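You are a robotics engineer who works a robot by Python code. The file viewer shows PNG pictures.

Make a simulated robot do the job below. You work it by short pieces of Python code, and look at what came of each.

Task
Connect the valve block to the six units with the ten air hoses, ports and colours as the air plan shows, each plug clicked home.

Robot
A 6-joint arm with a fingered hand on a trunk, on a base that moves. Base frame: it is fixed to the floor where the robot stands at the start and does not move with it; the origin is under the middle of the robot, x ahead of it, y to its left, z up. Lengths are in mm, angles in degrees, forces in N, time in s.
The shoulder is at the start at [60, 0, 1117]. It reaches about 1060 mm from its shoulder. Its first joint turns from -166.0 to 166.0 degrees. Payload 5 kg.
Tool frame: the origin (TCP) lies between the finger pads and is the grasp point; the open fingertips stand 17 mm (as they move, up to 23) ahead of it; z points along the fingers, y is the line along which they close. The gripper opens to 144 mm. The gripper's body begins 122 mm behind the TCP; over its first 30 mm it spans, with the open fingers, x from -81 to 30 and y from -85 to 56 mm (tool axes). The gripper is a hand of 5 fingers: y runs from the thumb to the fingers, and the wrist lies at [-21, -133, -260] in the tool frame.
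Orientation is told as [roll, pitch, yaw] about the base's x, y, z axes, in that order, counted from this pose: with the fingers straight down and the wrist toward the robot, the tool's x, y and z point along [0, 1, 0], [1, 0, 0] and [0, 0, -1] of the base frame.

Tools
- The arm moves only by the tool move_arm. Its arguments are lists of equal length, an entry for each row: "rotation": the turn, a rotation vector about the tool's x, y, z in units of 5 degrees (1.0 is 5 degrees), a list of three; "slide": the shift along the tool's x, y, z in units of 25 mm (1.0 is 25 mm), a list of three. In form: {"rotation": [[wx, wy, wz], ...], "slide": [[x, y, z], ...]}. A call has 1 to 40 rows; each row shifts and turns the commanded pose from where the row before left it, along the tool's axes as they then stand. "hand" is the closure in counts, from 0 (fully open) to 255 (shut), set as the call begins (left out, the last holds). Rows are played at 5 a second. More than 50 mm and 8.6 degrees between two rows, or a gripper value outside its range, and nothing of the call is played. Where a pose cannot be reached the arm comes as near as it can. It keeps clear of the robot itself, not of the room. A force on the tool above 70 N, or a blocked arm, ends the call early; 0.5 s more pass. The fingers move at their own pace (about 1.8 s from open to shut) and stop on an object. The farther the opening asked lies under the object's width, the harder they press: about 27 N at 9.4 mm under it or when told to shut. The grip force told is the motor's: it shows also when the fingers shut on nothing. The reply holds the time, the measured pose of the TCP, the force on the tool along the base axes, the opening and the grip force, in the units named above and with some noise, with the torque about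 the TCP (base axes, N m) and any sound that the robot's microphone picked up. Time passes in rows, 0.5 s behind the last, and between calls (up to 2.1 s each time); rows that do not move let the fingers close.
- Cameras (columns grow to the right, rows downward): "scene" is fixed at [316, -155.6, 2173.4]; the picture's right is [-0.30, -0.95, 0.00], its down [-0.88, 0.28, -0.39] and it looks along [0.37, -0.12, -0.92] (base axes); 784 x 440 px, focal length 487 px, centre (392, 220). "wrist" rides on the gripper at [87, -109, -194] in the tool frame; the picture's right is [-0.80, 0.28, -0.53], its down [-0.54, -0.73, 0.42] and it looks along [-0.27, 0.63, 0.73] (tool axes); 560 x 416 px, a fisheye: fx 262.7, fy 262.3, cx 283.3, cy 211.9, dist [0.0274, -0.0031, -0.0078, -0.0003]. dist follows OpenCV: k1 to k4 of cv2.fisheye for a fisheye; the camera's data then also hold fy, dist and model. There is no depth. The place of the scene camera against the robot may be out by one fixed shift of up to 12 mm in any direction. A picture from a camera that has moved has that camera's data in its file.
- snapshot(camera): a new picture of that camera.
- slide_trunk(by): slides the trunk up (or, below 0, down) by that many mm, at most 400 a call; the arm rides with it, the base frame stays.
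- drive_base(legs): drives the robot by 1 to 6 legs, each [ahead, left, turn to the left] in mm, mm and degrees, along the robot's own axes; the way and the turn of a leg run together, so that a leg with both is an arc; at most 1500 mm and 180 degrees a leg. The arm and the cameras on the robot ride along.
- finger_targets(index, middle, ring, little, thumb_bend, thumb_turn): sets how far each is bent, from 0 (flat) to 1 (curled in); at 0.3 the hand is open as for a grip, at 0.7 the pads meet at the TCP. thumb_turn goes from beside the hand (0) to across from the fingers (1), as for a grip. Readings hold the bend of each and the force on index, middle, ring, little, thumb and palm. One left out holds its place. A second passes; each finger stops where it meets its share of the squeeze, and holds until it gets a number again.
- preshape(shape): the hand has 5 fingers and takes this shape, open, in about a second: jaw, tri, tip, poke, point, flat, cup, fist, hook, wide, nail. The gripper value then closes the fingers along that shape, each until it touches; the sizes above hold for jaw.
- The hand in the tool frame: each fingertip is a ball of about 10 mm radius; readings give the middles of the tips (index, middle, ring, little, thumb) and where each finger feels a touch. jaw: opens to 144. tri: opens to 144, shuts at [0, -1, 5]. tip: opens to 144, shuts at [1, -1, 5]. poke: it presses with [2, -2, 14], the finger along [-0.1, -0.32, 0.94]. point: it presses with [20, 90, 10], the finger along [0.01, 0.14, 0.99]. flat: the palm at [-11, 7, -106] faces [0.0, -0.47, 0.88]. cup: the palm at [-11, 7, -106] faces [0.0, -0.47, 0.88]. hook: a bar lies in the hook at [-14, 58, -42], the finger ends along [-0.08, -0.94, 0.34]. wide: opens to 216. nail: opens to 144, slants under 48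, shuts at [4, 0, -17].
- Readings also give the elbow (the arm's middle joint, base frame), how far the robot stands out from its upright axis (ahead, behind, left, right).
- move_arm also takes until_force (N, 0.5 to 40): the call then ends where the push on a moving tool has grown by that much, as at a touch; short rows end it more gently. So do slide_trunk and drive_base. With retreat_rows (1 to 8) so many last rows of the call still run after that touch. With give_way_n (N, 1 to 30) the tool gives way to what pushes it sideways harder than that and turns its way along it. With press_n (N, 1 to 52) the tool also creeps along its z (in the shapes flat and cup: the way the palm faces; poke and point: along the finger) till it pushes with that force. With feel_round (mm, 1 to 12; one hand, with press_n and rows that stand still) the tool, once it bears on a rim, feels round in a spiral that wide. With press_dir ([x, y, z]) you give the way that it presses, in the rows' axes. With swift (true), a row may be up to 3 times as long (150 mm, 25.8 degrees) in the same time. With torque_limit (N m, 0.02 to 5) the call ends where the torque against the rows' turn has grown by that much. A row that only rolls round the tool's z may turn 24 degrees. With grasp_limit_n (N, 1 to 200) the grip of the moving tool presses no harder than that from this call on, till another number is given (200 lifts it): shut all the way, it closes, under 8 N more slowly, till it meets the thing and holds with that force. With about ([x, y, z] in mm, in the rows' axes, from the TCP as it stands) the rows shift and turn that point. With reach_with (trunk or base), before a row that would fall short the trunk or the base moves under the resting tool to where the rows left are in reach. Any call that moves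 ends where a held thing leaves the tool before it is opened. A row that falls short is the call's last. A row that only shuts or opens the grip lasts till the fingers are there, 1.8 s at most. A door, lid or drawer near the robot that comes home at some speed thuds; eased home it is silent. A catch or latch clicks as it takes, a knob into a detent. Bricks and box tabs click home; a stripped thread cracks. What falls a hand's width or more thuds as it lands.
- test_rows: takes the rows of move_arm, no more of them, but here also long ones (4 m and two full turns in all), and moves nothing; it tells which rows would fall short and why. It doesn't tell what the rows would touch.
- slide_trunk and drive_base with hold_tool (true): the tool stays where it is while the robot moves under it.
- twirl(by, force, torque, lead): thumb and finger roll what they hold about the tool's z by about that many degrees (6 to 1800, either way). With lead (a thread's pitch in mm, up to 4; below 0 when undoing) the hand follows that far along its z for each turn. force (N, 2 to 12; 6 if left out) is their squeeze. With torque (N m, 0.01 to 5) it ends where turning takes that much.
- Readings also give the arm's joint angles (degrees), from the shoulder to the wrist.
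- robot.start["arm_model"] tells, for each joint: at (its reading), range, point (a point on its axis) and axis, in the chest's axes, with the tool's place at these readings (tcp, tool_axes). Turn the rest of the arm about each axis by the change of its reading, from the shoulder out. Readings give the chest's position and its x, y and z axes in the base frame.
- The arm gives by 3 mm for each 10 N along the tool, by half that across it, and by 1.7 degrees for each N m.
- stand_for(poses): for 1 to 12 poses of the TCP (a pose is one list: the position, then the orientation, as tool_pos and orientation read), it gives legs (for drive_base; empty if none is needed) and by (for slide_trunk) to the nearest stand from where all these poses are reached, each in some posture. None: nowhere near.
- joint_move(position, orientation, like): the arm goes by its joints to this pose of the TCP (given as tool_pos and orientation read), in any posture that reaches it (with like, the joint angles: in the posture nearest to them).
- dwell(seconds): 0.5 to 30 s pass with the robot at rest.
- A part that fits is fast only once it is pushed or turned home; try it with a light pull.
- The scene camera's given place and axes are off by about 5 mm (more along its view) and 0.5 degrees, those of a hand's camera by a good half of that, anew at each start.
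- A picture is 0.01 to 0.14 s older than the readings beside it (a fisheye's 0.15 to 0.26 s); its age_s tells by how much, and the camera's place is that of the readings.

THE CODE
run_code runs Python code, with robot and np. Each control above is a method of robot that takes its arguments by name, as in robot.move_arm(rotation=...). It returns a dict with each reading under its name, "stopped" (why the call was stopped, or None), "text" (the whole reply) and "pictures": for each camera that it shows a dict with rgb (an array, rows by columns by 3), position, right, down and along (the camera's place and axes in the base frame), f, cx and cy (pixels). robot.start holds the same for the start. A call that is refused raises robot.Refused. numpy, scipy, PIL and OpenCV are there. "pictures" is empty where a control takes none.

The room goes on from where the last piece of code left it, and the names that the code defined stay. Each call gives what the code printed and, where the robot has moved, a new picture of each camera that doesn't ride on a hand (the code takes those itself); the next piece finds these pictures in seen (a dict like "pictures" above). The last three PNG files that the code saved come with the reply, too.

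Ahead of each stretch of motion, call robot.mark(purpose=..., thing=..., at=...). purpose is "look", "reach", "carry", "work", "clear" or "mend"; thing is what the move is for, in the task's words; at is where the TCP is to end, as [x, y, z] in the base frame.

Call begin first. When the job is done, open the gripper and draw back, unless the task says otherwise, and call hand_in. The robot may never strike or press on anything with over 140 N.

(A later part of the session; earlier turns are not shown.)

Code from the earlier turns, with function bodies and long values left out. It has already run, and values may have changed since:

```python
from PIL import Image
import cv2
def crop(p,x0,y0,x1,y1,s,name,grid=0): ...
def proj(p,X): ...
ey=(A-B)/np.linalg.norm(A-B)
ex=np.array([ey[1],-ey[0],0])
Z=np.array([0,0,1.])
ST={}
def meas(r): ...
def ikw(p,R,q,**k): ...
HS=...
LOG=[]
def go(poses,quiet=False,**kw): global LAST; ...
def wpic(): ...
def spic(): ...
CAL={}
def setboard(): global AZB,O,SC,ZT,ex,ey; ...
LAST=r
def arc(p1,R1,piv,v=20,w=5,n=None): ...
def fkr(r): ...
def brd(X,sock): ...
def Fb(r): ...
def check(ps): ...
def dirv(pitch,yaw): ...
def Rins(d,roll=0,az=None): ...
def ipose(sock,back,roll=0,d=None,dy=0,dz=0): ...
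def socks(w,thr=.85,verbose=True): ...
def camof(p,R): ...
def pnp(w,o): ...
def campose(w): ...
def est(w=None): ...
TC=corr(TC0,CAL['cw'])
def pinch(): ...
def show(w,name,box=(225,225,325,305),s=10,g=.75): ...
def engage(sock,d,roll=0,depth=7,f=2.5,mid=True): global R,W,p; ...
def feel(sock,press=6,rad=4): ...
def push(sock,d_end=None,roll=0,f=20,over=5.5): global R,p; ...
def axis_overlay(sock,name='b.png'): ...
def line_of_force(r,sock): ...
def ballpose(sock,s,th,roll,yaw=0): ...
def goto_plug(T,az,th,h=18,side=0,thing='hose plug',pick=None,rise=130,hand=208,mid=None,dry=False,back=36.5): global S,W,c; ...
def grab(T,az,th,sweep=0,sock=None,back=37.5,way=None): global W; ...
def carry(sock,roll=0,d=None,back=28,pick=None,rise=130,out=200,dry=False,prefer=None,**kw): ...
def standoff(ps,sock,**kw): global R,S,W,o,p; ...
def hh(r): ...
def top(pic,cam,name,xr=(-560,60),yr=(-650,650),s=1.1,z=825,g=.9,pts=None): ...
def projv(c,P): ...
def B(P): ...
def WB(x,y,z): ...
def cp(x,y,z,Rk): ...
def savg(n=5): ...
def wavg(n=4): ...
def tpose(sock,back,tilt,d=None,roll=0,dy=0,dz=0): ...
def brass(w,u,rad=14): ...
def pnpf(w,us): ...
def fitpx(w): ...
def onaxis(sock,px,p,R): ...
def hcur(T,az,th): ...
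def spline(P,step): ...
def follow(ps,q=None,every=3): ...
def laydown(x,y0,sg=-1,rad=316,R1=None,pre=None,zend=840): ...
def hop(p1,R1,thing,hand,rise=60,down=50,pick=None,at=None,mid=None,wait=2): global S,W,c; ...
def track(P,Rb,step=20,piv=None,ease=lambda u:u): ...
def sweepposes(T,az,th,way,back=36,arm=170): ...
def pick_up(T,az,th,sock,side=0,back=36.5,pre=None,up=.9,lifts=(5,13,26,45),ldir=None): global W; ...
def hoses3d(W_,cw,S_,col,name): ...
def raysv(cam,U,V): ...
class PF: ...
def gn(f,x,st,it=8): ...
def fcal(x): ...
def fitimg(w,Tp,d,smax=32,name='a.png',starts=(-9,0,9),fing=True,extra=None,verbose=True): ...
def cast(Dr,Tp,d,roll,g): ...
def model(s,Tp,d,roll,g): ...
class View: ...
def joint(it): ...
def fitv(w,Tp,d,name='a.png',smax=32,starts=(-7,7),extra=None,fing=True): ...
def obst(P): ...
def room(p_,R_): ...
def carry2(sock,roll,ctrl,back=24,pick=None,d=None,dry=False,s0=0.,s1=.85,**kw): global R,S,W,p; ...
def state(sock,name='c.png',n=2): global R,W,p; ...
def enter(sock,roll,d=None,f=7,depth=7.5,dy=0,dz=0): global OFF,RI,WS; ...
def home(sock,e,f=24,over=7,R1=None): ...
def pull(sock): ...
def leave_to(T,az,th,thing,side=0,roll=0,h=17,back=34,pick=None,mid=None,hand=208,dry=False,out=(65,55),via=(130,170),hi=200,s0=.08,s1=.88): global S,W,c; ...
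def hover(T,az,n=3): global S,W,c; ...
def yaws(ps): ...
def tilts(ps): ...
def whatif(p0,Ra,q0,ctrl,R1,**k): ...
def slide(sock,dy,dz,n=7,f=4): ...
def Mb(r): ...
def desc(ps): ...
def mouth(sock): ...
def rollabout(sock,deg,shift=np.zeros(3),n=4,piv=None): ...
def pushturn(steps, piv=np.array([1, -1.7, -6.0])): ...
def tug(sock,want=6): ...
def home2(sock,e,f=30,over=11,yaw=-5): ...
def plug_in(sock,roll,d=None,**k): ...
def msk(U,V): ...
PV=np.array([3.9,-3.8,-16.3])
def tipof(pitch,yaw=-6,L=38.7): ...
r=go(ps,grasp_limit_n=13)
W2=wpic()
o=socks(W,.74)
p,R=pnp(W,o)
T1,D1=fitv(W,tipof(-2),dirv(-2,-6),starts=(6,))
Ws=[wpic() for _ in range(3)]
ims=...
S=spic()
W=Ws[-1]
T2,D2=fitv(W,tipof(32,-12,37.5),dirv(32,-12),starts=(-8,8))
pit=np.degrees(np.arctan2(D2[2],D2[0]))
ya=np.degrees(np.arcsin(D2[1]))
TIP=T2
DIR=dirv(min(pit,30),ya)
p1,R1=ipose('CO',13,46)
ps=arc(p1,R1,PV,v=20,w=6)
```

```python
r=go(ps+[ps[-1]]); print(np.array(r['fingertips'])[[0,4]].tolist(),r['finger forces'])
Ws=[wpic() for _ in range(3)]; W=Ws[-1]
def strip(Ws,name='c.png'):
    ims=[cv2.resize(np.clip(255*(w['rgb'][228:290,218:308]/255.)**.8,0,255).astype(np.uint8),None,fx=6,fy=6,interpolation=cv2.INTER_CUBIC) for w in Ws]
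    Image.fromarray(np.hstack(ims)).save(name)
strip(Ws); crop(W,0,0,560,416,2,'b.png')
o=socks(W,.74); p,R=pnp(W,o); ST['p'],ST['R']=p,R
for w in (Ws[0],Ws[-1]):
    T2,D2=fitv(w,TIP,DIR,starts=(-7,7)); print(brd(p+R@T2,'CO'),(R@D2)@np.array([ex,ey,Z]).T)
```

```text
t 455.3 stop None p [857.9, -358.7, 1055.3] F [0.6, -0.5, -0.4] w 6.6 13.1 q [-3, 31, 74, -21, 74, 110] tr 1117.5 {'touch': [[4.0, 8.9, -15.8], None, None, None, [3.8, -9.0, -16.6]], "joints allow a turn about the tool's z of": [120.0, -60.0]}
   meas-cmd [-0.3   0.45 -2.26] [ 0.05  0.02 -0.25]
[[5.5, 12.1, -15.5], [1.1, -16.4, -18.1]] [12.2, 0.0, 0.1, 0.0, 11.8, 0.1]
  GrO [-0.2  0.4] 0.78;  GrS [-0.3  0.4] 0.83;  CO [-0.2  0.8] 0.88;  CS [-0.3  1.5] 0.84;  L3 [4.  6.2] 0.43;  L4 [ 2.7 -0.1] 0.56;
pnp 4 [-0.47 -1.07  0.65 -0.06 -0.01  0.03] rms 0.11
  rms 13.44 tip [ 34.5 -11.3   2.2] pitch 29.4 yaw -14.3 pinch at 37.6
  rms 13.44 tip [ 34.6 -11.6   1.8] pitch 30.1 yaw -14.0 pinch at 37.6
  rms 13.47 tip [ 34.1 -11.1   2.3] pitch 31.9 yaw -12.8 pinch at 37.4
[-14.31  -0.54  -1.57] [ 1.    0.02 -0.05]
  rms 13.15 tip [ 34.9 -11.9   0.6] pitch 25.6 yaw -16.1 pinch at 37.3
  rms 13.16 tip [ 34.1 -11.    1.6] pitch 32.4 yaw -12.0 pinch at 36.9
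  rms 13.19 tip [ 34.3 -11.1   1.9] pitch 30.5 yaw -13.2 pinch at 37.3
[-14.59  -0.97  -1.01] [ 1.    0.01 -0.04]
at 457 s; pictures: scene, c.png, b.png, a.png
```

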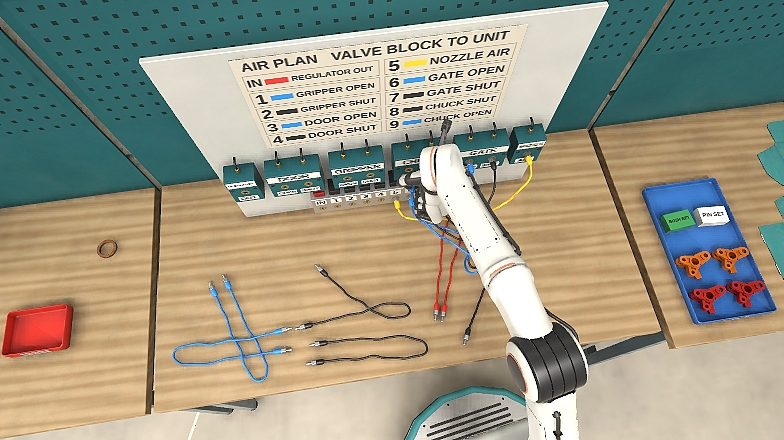

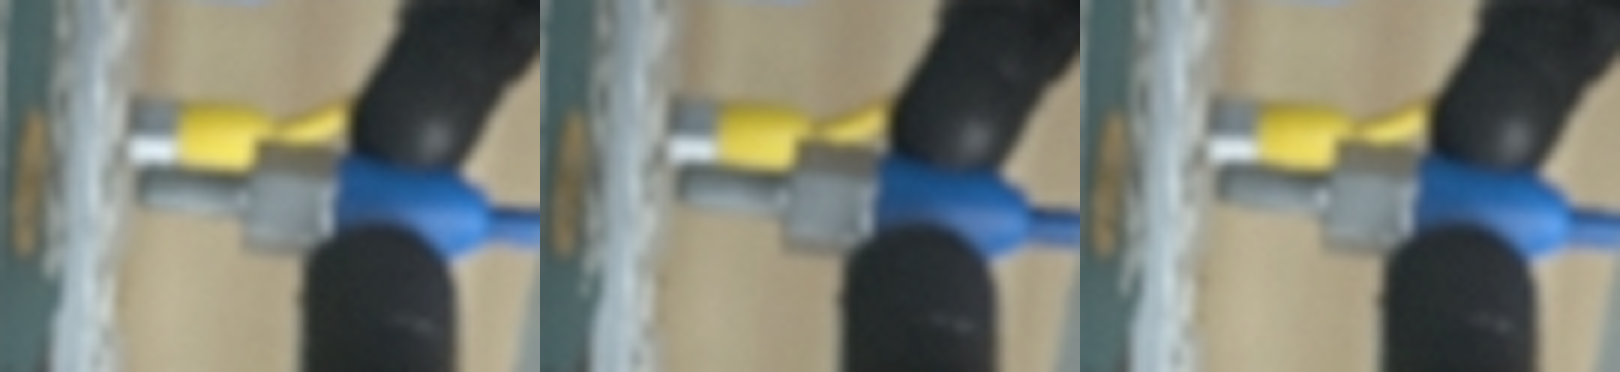

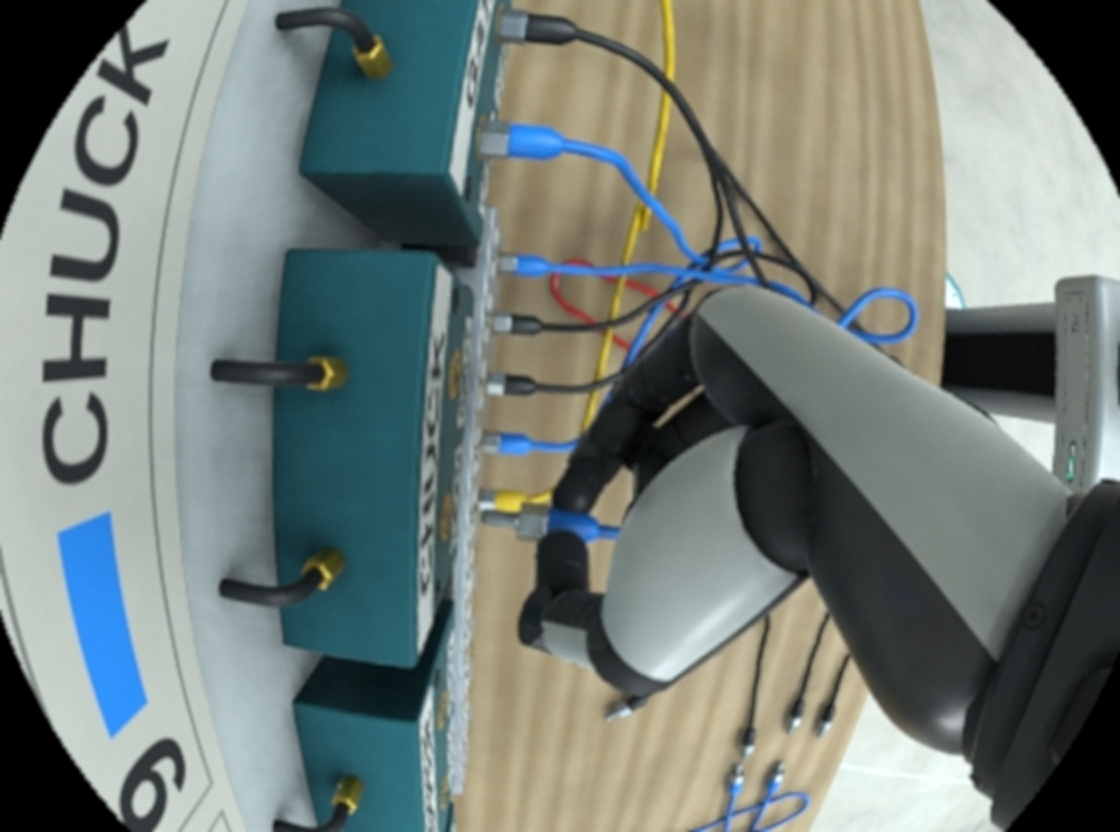

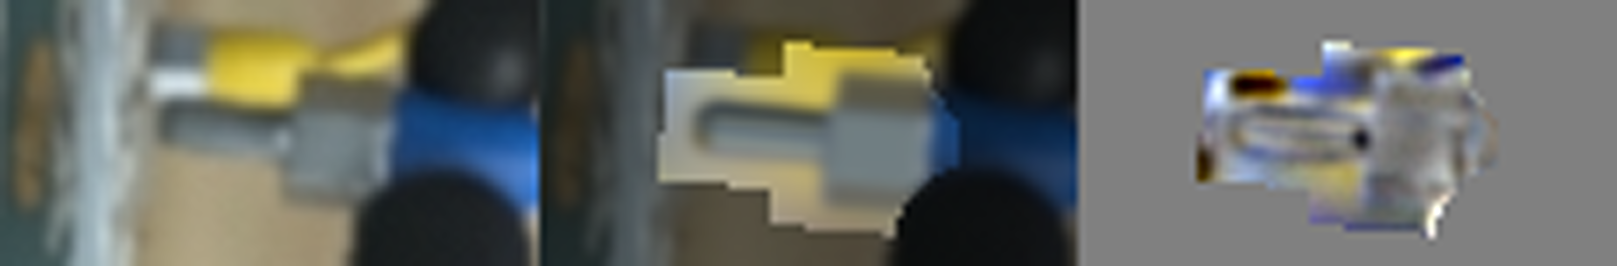

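```python
TIP=np.array([34.7,-11.6,1.3]); DIR=dirv(28.3,-14.6)
e=enter('CO',46,f=8,depth=9.5); print(mouth('CO'),LAST['finger forces'],LAST.get('touch'))
```

```text
stopped in row 8: 
tip [0.78 0.7  0.37] F [-1.9 -0.1 -1. ] grip 6.6 12.9 [[4.6, 13.2, -16.9], [0.7, -16.5, -17.9]] heard None shift [1.  0.6]
[-13. -59.  11.] [14.7, 0.1, 0.0, 0.0, 13.1, 0.0] [[4.6, 6.3, -15.3], None, None, None, [3.4, -8.0, -16.1]]
at 462 s; pictures: scene, c.png
```

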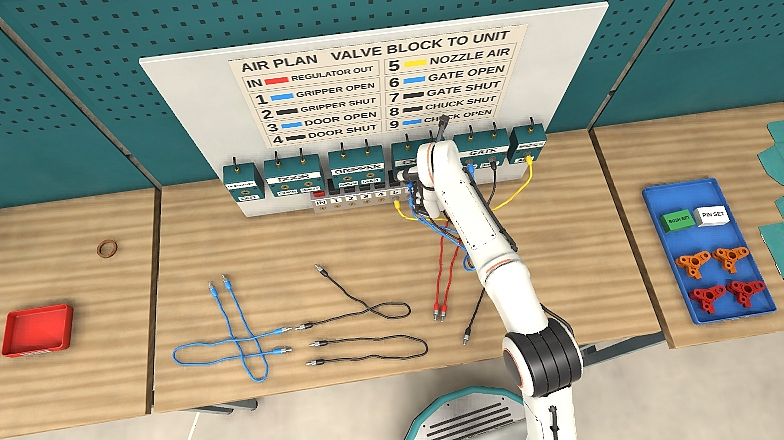

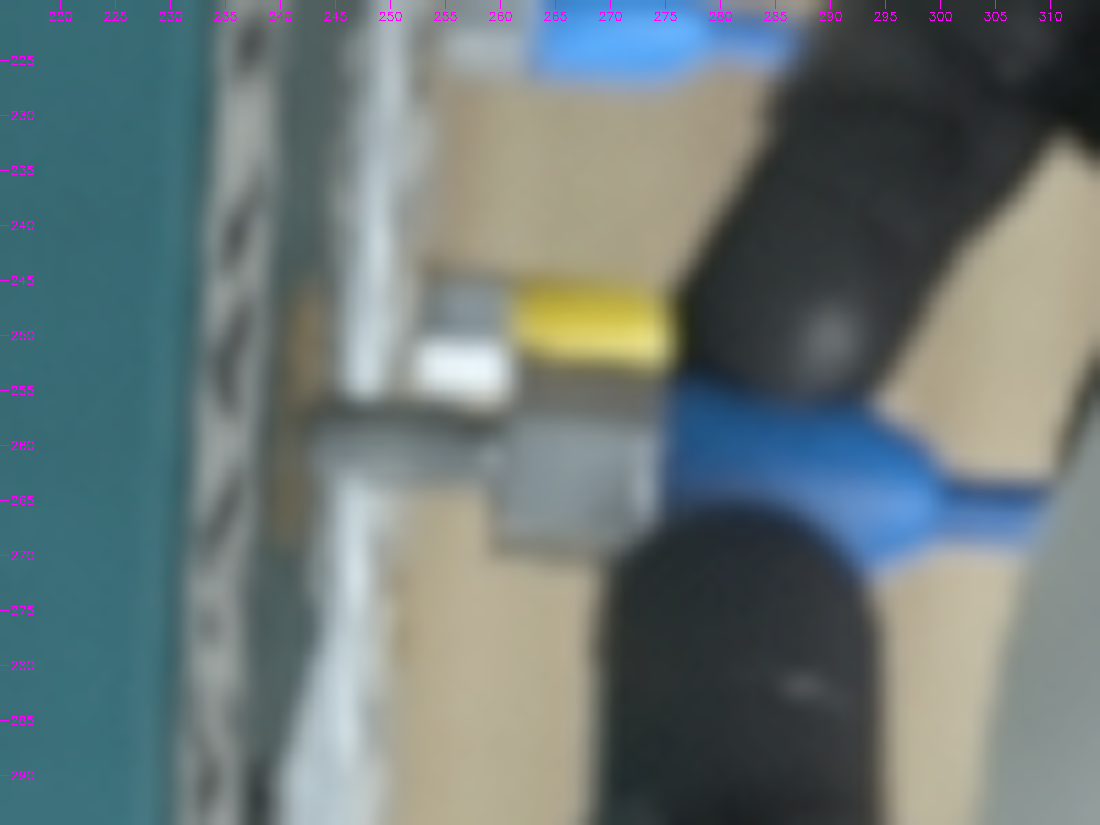

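```python
W=wavg(2); o=socks(W,.74); p2,R2=pnp(W,o); c=camof(p2,R2)
print(proj(c,CAL['P']['CO']),proj(TC,TIP),B(c['position']))
def msk(U,V): return (U>244.5)&~((V<255.5)&(U<277))&~((U<252)&(np.abs(V-259.7)>3.2))
T2,D2=fitv(W,TIP-DIR*1.3,DIR,starts=(-7,7),extra=msk); print(brd(p2+R2@T2,'CO'),(R2@D2)@np.array([ex,ey,Z]).T,proj(TC,T2))
d=p2+R2@T2-c['position']; d/=np.linalg.norm(d); print('ray',d@np.array([ex,ey,Z]).T)
show(W,'c.png',(230,238,280,278),22,g=.9)
S=savg(2); crop(S,392,158,432,198,24,'b.png',5); print(proj(SC,CAL['P']['CO']),[proj(SC,p2+R2@(T2-D2*s)).round(1) for s in (0,16,28,50)])
```

```text
GrO [-4.  -6.2] 0.57;  GrS [0.7 0.4] 0.83;  CO [0.7 0.2] 0.9;  CS [1.  0.5] 0.85;  L3 [ 2.7 -0.5] 0.4;  L4 [ 2.7 -0.6] 0.41;
pnp 3 [ 0.66 -0.4   0.   -0.04  0.01  0.03] rms 0.1
[241.69 257.2 ] [239.52 258.66] [ -21.16 -120.06 1282.58]
  rms 6.90 tip [ 34.1 -12.7  -2.1] pitch 20.0 yaw -22.0 pinch at 36.4
  rms 6.90 tip [ 33.2 -11.5   0.2] pitch 25.1 yaw -19.4 pinch at 36.4
  rms 7.34 tip [31.8 -9.3  4.2] pitch 31.6 yaw -16.0 pinch at 36.8
[0.02 1.19 1.46] [0.99 0.01 0.15] [241.39 259.03]
ray [ 0.09  0.3  -0.95]
[408.18 169.16] [array([407.7, 168.9]), array([408.8, 174.7]), array([409.6, 179. ]), array([411.1, 187. ])]
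at 464 s; pictures: a.png, c.png, b.png
```

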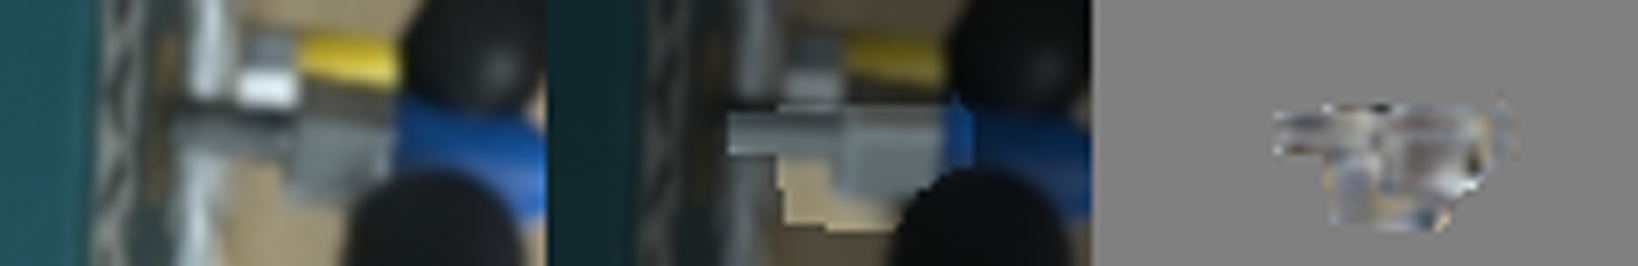

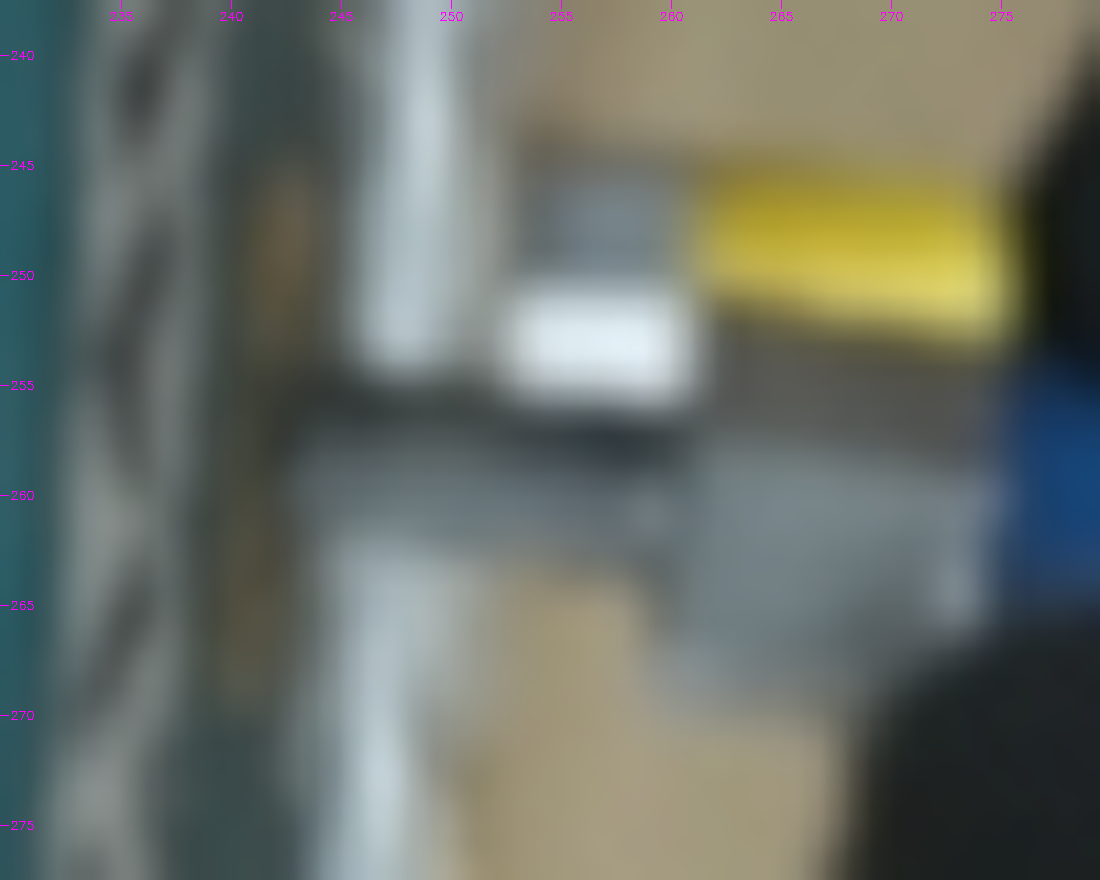

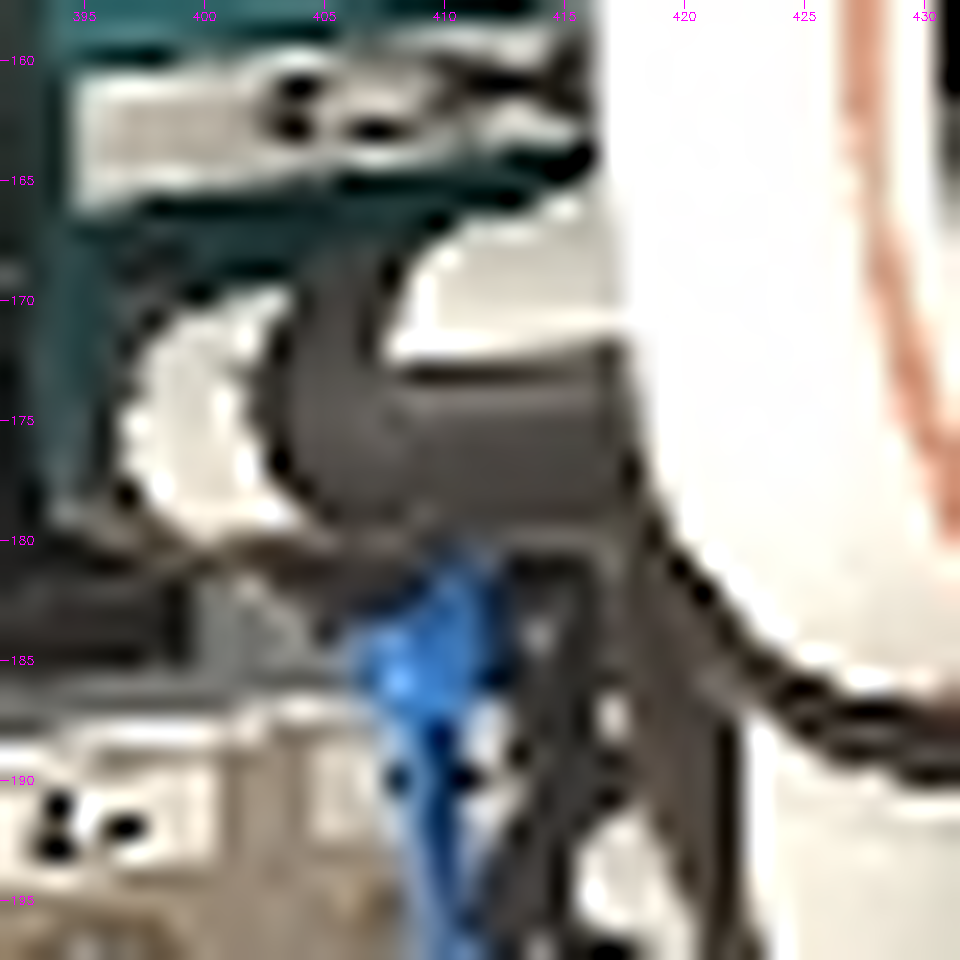

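```python
OFF=(p2-est(W)[0]); WS=W; TIP=np.array([33.6,-12,-.5]); DIR=dirv(24,-19)
p0=ST['p'].copy(); R_=ST['R']
go([(p0+ex*s+(-ey*1.1-Z*1.)*k,R_) for s,k in ((0,1),(2,1),(4,1),(5,1),(5,1))],quiet=True)
e=state('CO'); print(mouth('CO'),LAST['finger forces'],LAST.get('touch'),brd(p+R@PV,'CO'))
```

```text
tip [ 3.05  1.53 -0.1 ] F [-10.5  -2.   -0.3] grip 6.9 13.3 [[4.6, 13.2, -16.9], [0.7, -16.5, -17.9]] heard None shift [0.9 0.2]
[-62.   9. 125.] [14.2, 0.0, 0.1, 0.0, 13.3, 0.0] [[2.3, 6.5, -13.2], None, None, None, [2.4, -8.2, -12.7]] [-31.58   2.01   0.07]
at 466 s; pictures: scene, c.png
```

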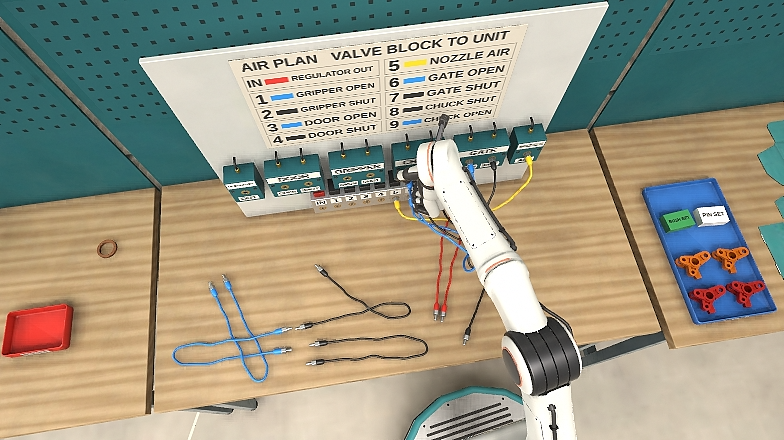

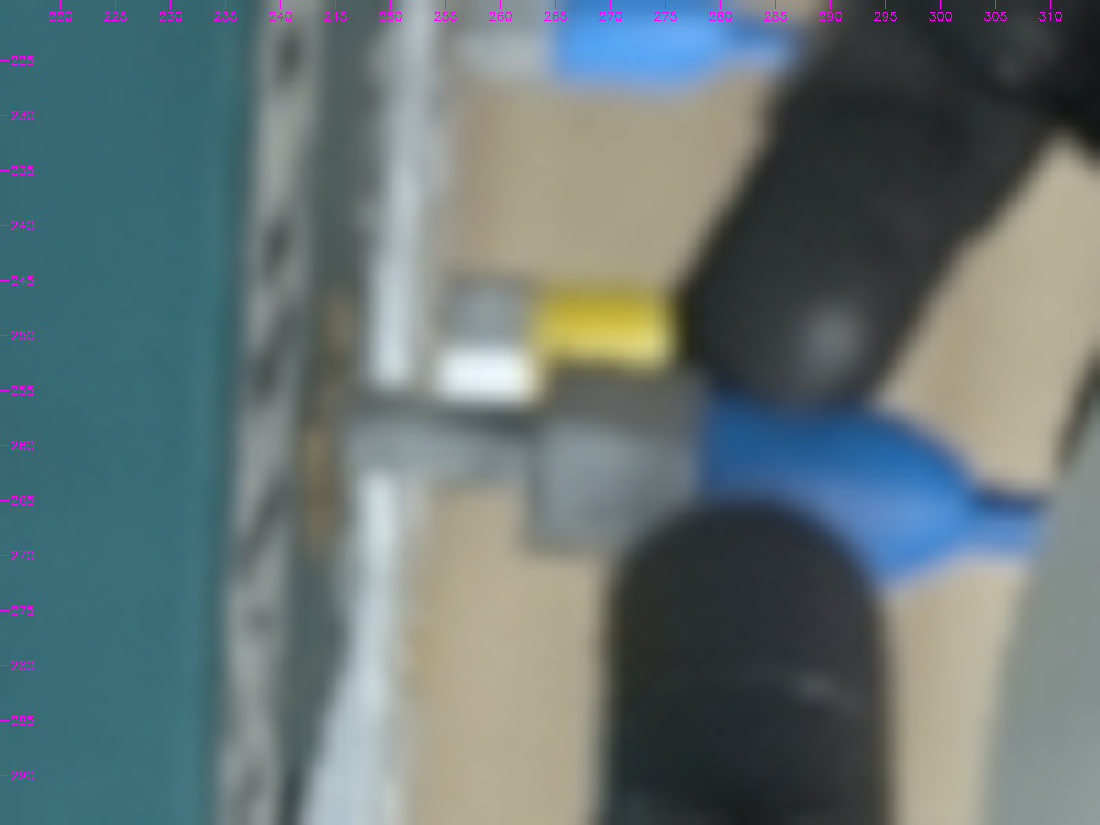

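```python
W=wavg(3); o=socks(W,.74); p2,R2=pnp(W,o); c=camof(p2,R2)
print([proj(c,CAL['P']['CO']-ex*s).round(1) for s in (0,16,28.4,50)],B(c['position']))
def msk(U,V): return (U>247.5)&~((V<255.5)&(U<279))&~((U<254.5)&(np.abs(V-259.2)>3.2))
T2,D2=fitv(W,TIP-DIR*2.3,DIR,starts=(-9,-4,5,10),extra=msk); print(brd(p2+R2@T2,'CO'),(R2@D2)@np.array([ex,ey,Z]).T,proj(TC,T2))
tc=np.array([LAST['touch'][0],LAST['touch'][4]]).mean(0); ft=np.array(LAST['fingertips'])[[0,4]].mean(0)
print('touch',brd(p2+R2@tc,'CO'),'balls',brd(p2+R2@ft,'CO'),LAST.get('mean force'))
for r in LOG[-4:]: print(brd(meas(r)[0],'CO'),brd(fkr(r)[0],'CO'),Fb(r),r['grip_width'],r['gripper_force'])
print(brd(p2,'CO'),brd(campose(W)[0],'CO'))
show(W,'c.png',(238,242,310,280),15,g=.8)
```

```text
GrO [0.  0.4] 0.46;  GrS [0.  0.6] 0.82;  CO [0.1 0.2] 0.88;  CS [0.2 2. ] 0.78;  L3 [2.  0.3] 0.47;  L4 [ 2.2 -0.2] 0.52;
pnp 3 [-0.14 -1.35  0.92 -0.05 -0.    0.05] rms 0.43
[array([244.3, 258.5]), array([263.2, 260.3]), array([277.9, 261.5]), array([303.3, 263.4])] [ -19.12 -120.68 1282.4 ]
  rms 6.86 tip [28.9 -4.9  5.8] pitch 30.4 yaw -4.5 pinch at 34.5
  rms 6.86 tip [29.2 -5.4  5.1] pitch 30.3 yaw -4.6 pinch at 34.5
  rms 6.89 tip [28.5 -4.6  6.2] pitch 32.1 yaw -3.4 pinch at 34.6
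  rms 6.91 tip [28.6 -4.8  5.8] pitch 32.9 yaw -3.3 pinch at 34.5
  rms 7.13 tip [31.  -7.8  0.9] pitch 22.4 yaw -8.9 pinch at 33.7
[-0.54  1.5  -9.13] [ 0.98 -0.09 -0.16] [245.9  257.24]
touch [-32.74   1.58  -3.65] balls [-34.33  -0.48   0.06] None
[-53.9   18.82 -11.6 ] [-55.75  19.48 -10.8 ] [-0.5  0.6 -0.4] 8.6 5.9
[-47.16   9.02 -14.7 ] [-47.89   8.21 -12.94] [ 0.7 -0.4 -0.4] 6.6 13.1
[-31.88  10.31 -14.5 ] [-31.87  10.31 -12.87] [-1.9 -0.1 -1. ] 6.6 12.9
[-28.52  10.82 -15.  ] [-29.51  10.61 -14.23] [-10.5  -2.   -0.3] 6.9 13.3
[-28.99   9.29 -13.67] [-29.44  10.47 -14.32]
at 466 s; pictures: a.png, c.png
```

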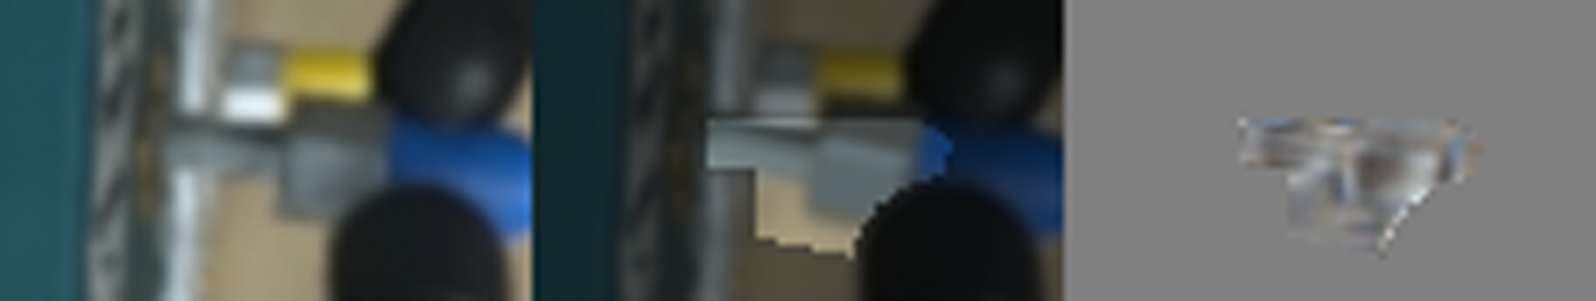

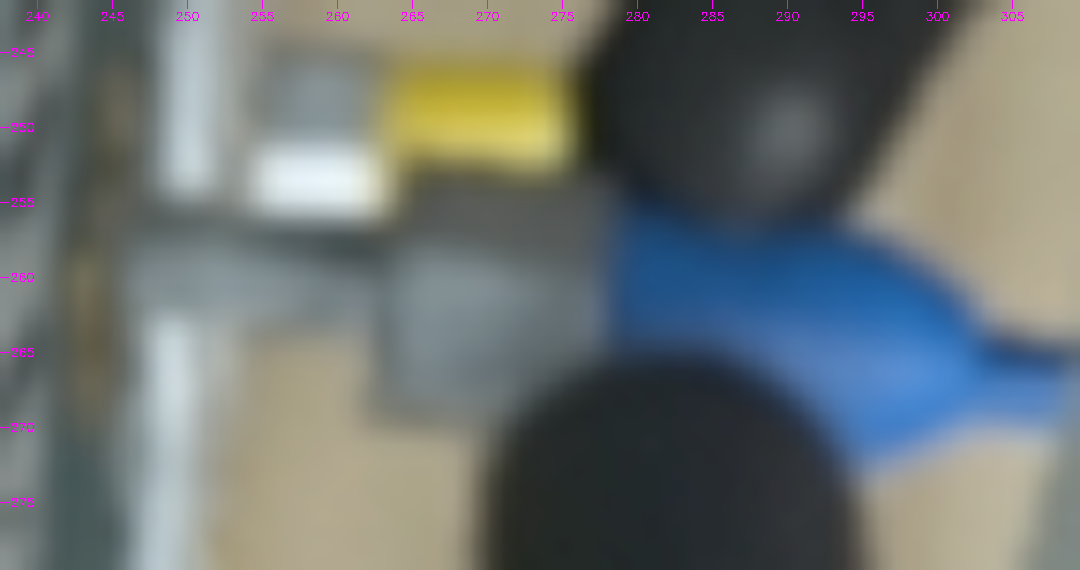

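```python
OFF=(p2-est(W)[0]); WS=W; TIP=np.array([30.5,-7.6,2.2]); DIR=dirv(27,-9)
p0=ST['p'].copy(); R_=ST['R']
go([(p0+ex*s+(-ey*1.3+Z*4.5)*k,R_) for s,k in ((-3,0),(-5,.4),(-5,1))],quiet=True)
go([(p0+ex*s+(-ey*1.3+Z*4.5),R_) for s in (-3,-1,1,3,5)],until_force=8,quiet=True); print(LAST['stopped'] and LAST['stopped'][:18])
e=state('CO'); print(mouth('CO'),LAST['finger forces'],LAST.get('touch'))
```

```text
stopped in row 5: 
tip [ 3.68 -1.62  0.8 ] F [-1.7 -0.7 -0.1] grip 5.7 12.8 [[3.5, 13.4, -14.7], [1.6, -15.9, -17.8]] heard None shift [ 0.9 -0.2]
[  1. -38.  70.] [13.7, 0.1, 0.1, 0.1, 11.9, 0.0] [[-0.3, 5.8, -8.7], None, None, None, [2.7, -7.9, -12.3]]
at 471 s; pictures: scene, c.png
```

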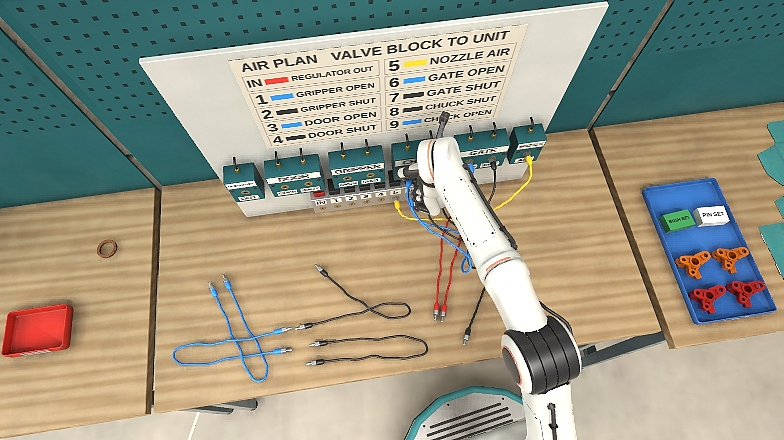

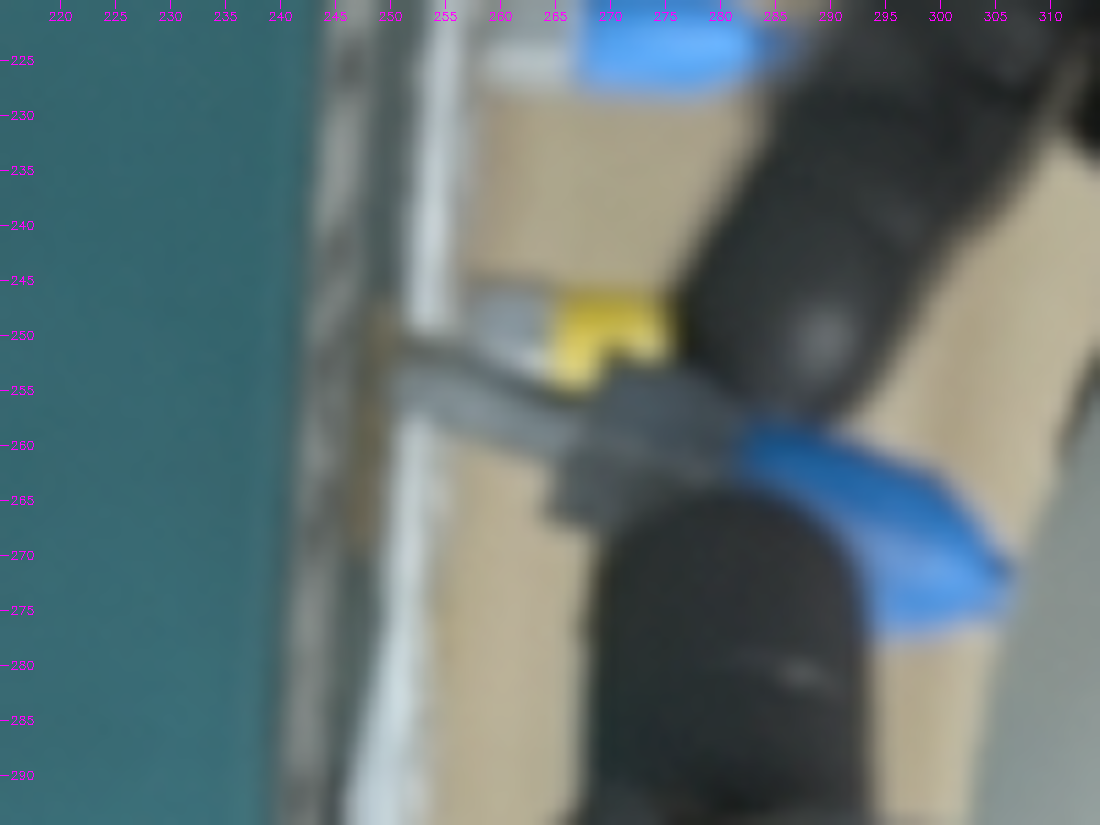

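```python
def msk(U,V): return (U>252)&~((V<251+(U-252)*.3)&(U<268))&~((V<253.5)&(U>=268))&~((U<257)&(np.abs(V-255)>3.2))
T2,D2=fitv(W,np.array([29.,-2,0]),dirv(16,0),starts=(-8,8),extra=msk,smax=29); print(brd(p+R@T2,'CO'),(R@D2)@np.array([ex,ey,Z]).T,proj(TC,T2))
for ro in (50,56,62):
    R1=Rins(dirv(17,0),ro); p1=CAL['P']['CO']+ex*10-R1@T2; print(ro,room(p1,R1),B(p1-ex*22+R1@HS[0,:3]).round())
```

```text
rms 5.07 tip [29.7 -2.6 -0.8] pitch 18.0 yaw -2.8 pinch at 30.6
  rms 5.11 tip [29.8 -2.9 -1.4] pitch 17.5 yaw -2.9 pinch at 30.5
  rms 5.29 tip [28.3 -0.6  2.6] pitch 24.9 yaw 1.2 pinch at 31.3
[ 0.36 -6.25 -0.57] [ 0.96 -0.27 -0.02] [249.26 252.4 ]
50 [ 25. 109.  96.  59.  21.  66.  11.  82.  74.  31.  21.   9.  16.] [ -14. -141. 1279.]
56 [ 25. 109.  95.  53.  19.  66.  11.  82.  74.  31.  19.   9.  16.] [ -14. -162. 1269.]
62 [ 25. 109.  91.  48.  18.  66.  11.  82.  74.  31.  16.   9.  16.] [ -14. -182. 1256.]
at 471 s; pictures: a.png
```

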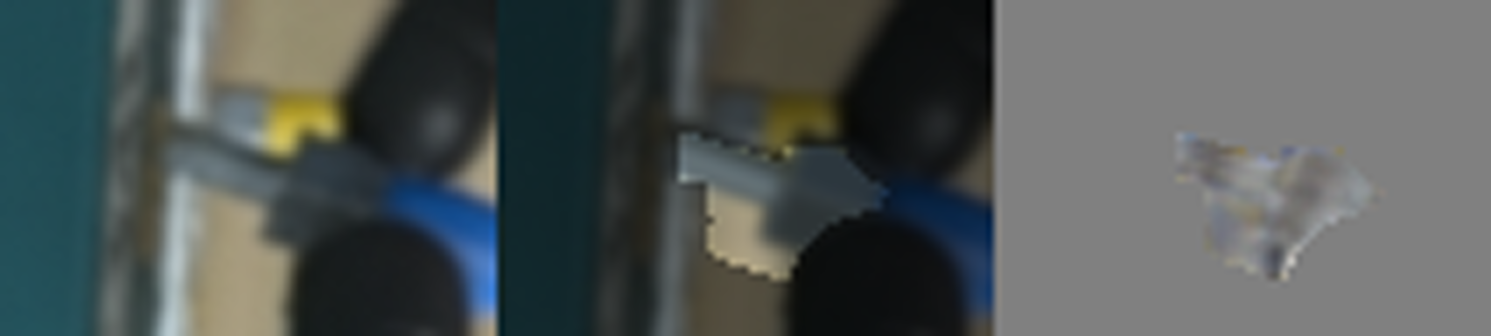

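```python
TIP,DIR=T2,dirv(17.7,-2)
p1,R1=ipose('CO',11,52); ST['p'],ST['R']=p,R
b1=(p-ex*4,R); ST['p']=b1[0]; ps=[b1]+arc(p1,R1,TIP,v=5,w=4.5); ST['p']=p
r=go(ps+[ps[-1]],hand=255,grasp_limit_n=200); print(np.array(r['fingertips'])[[0,4]].tolist(),r['finger forces'])
Ws=[wpic() for _ in range(3)]; W=dict(Ws[-1]); strip(Ws); W['rgb']=np.mean([w['rgb'] for w in Ws[1:]],0).round().astype(np.uint8)
o=socks(W,.74); p,R=pnp(W,o); ST['p'],ST['R']=p,R
T2,D2=fitv(W,TIP,DIR,starts=(-8,-4,6),smax=29); print(brd(p+R@T2,'CO'),(R@D2)@np.array([ex,ey,Z]).T)
```

```text
t 472.3 stop None p [865.0, -360.7, 1061.4] F [-1.4, 0.2, -0.3] w 5.3 12.9 q [3, 32, 74, -6, 71, 84] tr 1117.5 {'touch': [[2.1, 5.6, -7.8], None, None, None, [1.5, -8.1, -12.0]], "joints allow a turn about the tool's z of": [60.0, -50.0]}
   meas-cmd [-0.52  1.44 -1.15] [0.18 0.18 0.21]
[[4.9, 12.1, -15.2], [3.1, -16.3, -18.6]] [15.9, 0.0, 0.0, 0.0, 13.2, 0.0]
  GrS [0.  0.1] 0.67;  CO [0. 0.] 0.81;  CS [-0.6  1. ] 0.85;
pnp 2 [-0.29 -0.98  1.93  0.02 -0.02 -0.05] rms 0.14
  rms 5.64 tip [31.  -6.3 -5.3] pitch 9.8 yaw -6.0 pinch at 28.8
  rms 5.65 tip [31.  -6.3 -5.2] pitch 9.1 yaw -5.8 pinch at 28.8
  rms 5.66 tip [31.  -6.4 -5.6] pitch 7.9 yaw -6.5 pinch at 28.6
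  rms 5.68 tip [30.9 -6.4 -5.4] pitch 8.7 yaw -6.5 pinch at 28.6
[-10.91  -1.84   6.43] [ 0.99 -0.07  0.15]
at 473 s; pictures: scene, c.png, a.png
```

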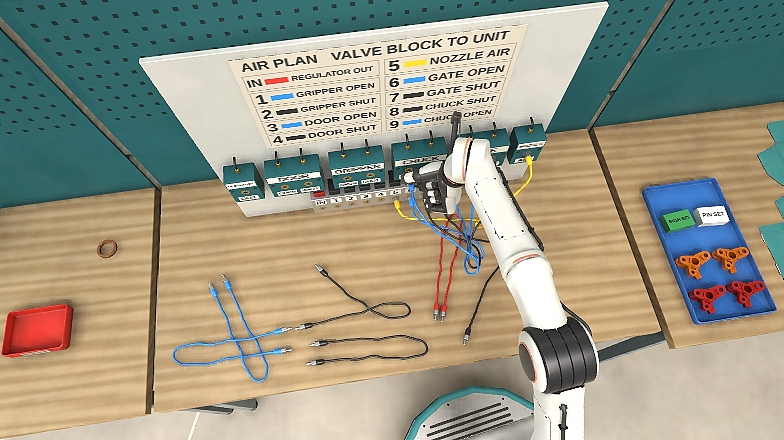

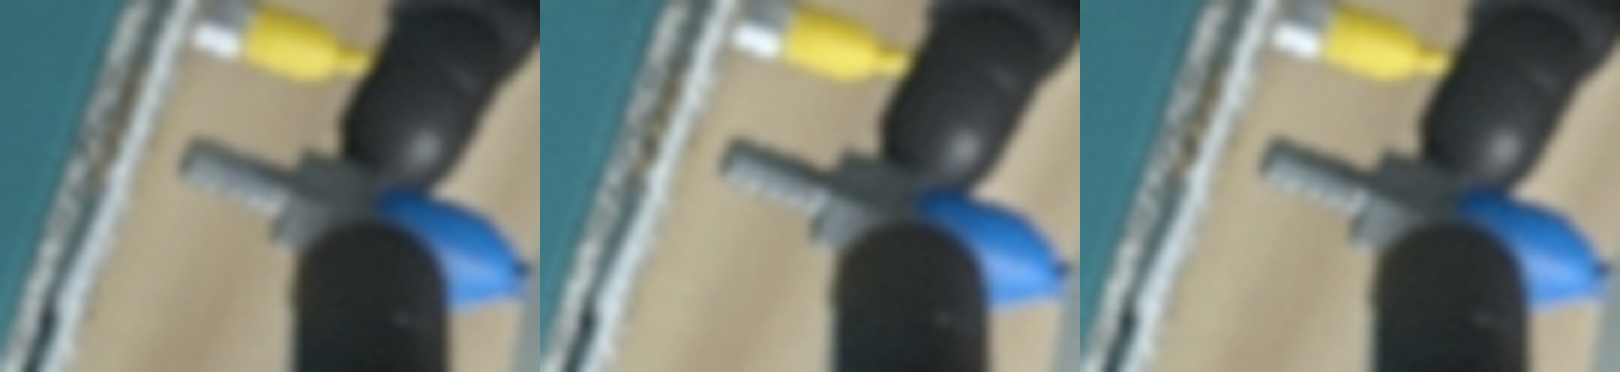

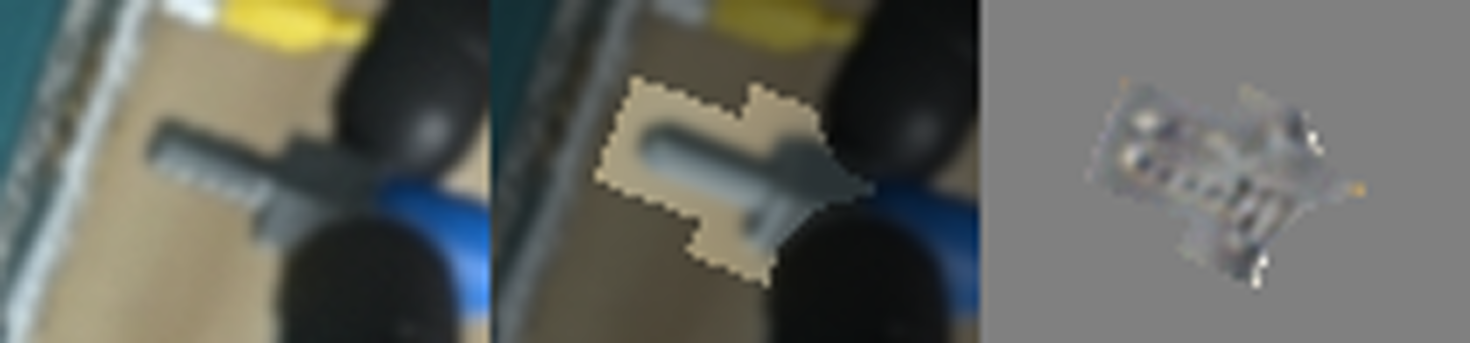

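```python
TIP=np.array([30.9,-6.,-4.8]); DIR=dirv(12,-5.5)
print(room(*ipose('CO',-10,52)))
e=enter('CO',52,f=9,depth=9.5); print(mouth('CO'),LAST['finger forces'],LAST.get('touch')); crop(W,0,0,560,416,2,'b.png')
```

```text
[-2. 76. 72. 48. 11. 58.  9. 80. 74. 32. 12. 11. 11.]
stopped in row 10:
tip [ 1.63 -0.45 -0.33] F [-0.8 -1.1 -0.7] grip 4.2 27.1 [[4.9, 12.1, -15.2], [0.4, -15.6, -17.3]] heard None shift [ 1.  -0.4]
[-27. -64.  56.] [26.3, 0.1, 0.0, 0.1, 26.2, 0.0] [[2.8, 4.7, -8.9], None, None, None, [2.3, -8.2, -11.7]]
at 477 s; pictures: scene, c.png, b.png
```

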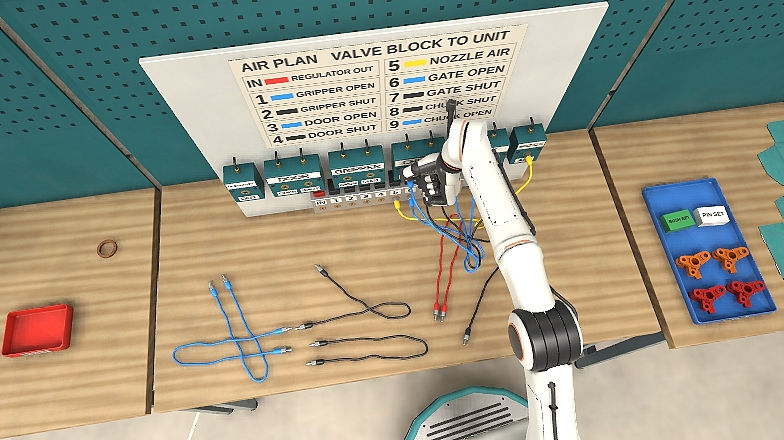

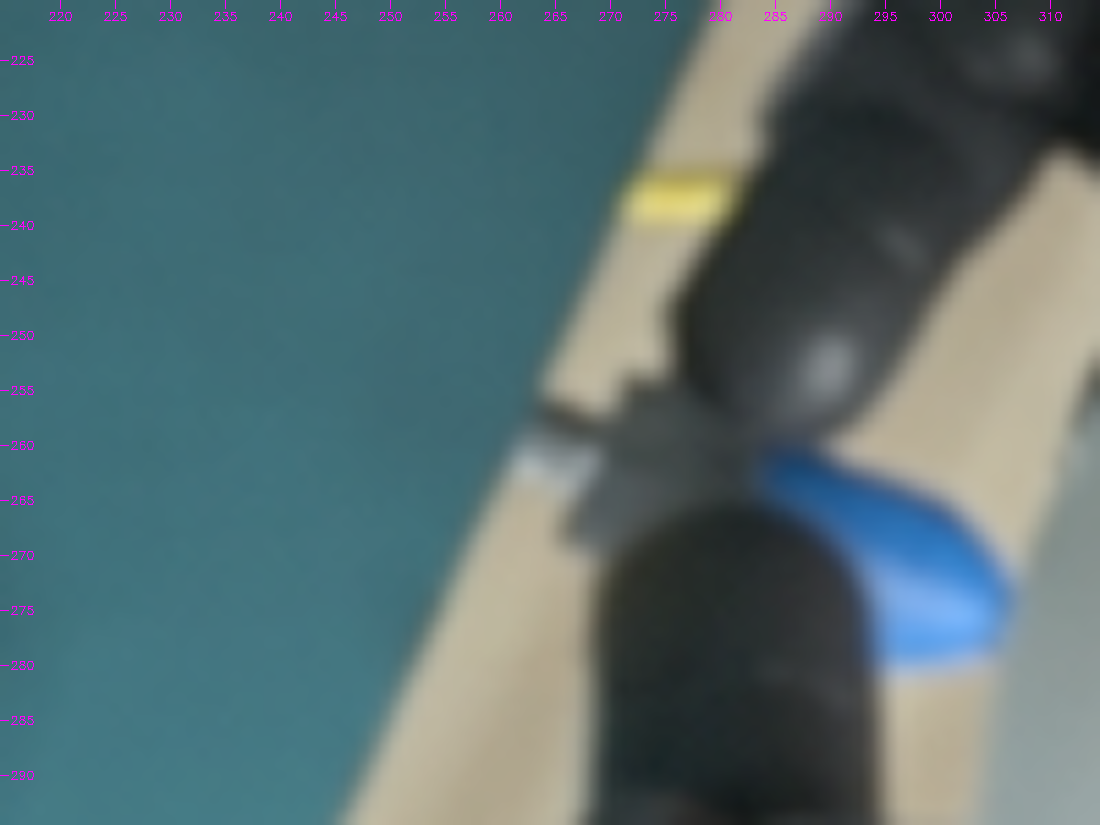

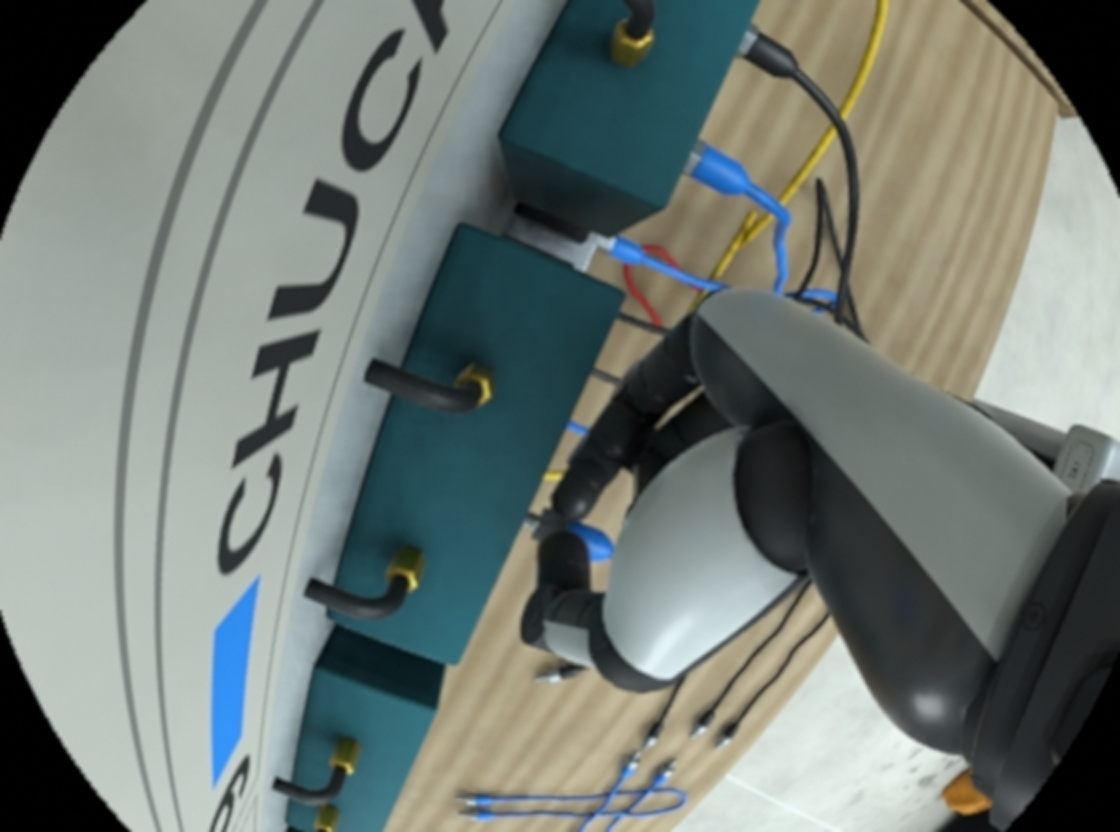

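```python
S=savg(4); crop(S,392,158,432,198,24,'b.png',5); print(proj(SC,CAL['P']['CO']),[proj(SC,p+R@(TIP-DIR*(s+1))).round(1) for s in (0,16,28,50)])
W=wavg(3)
def msk(U,V): return (U>265+(257-V)*.42)
T2,D2=fitv(W,TIP-DIR*1.2,dirv(10,-6),starts=(-8,-4,6),extra=msk,smax=30); print(brd(p+R@T2,'CO'),(R@D2)@np.array([ex,ey,Z]).T)
show(W,'c.png',(250,245,315,290),16,g=.7); print([proj(TC,TIP-DIR*(s+1.2)).round(1) for s in (16,28.4,50)])
```

```text
[408.18 169.16] [array([408.3, 169. ]), array([409.3, 174.4]), array([410.1, 178.5]), array([411.5, 186. ])]
  rms 4.89 tip [28.7 -2.7 -2.8] pitch 12.5 yaw -0.8 pinch at 28.3
  rms 4.92 tip [28.6 -2.9 -2.8] pitch 13.1 yaw -0.7 pinch at 28.3
  rms 4.93 tip [28.1 -3.  -3. ] pitch 13.0 yaw -0.5 pinch at 27.8
  rms 4.93 tip [28.9 -3.3 -3.4] pitch 12.7 yaw -1.2 pinch at 28.5
[-0.51 -0.41 -4.08] [ 1.   -0.04 -0.07]
[array([267.6, 260.5]), array([280.9, 265.4]), array([303.4, 273.4])]
at 479 s; pictures: b.png, a.png, c.png
```

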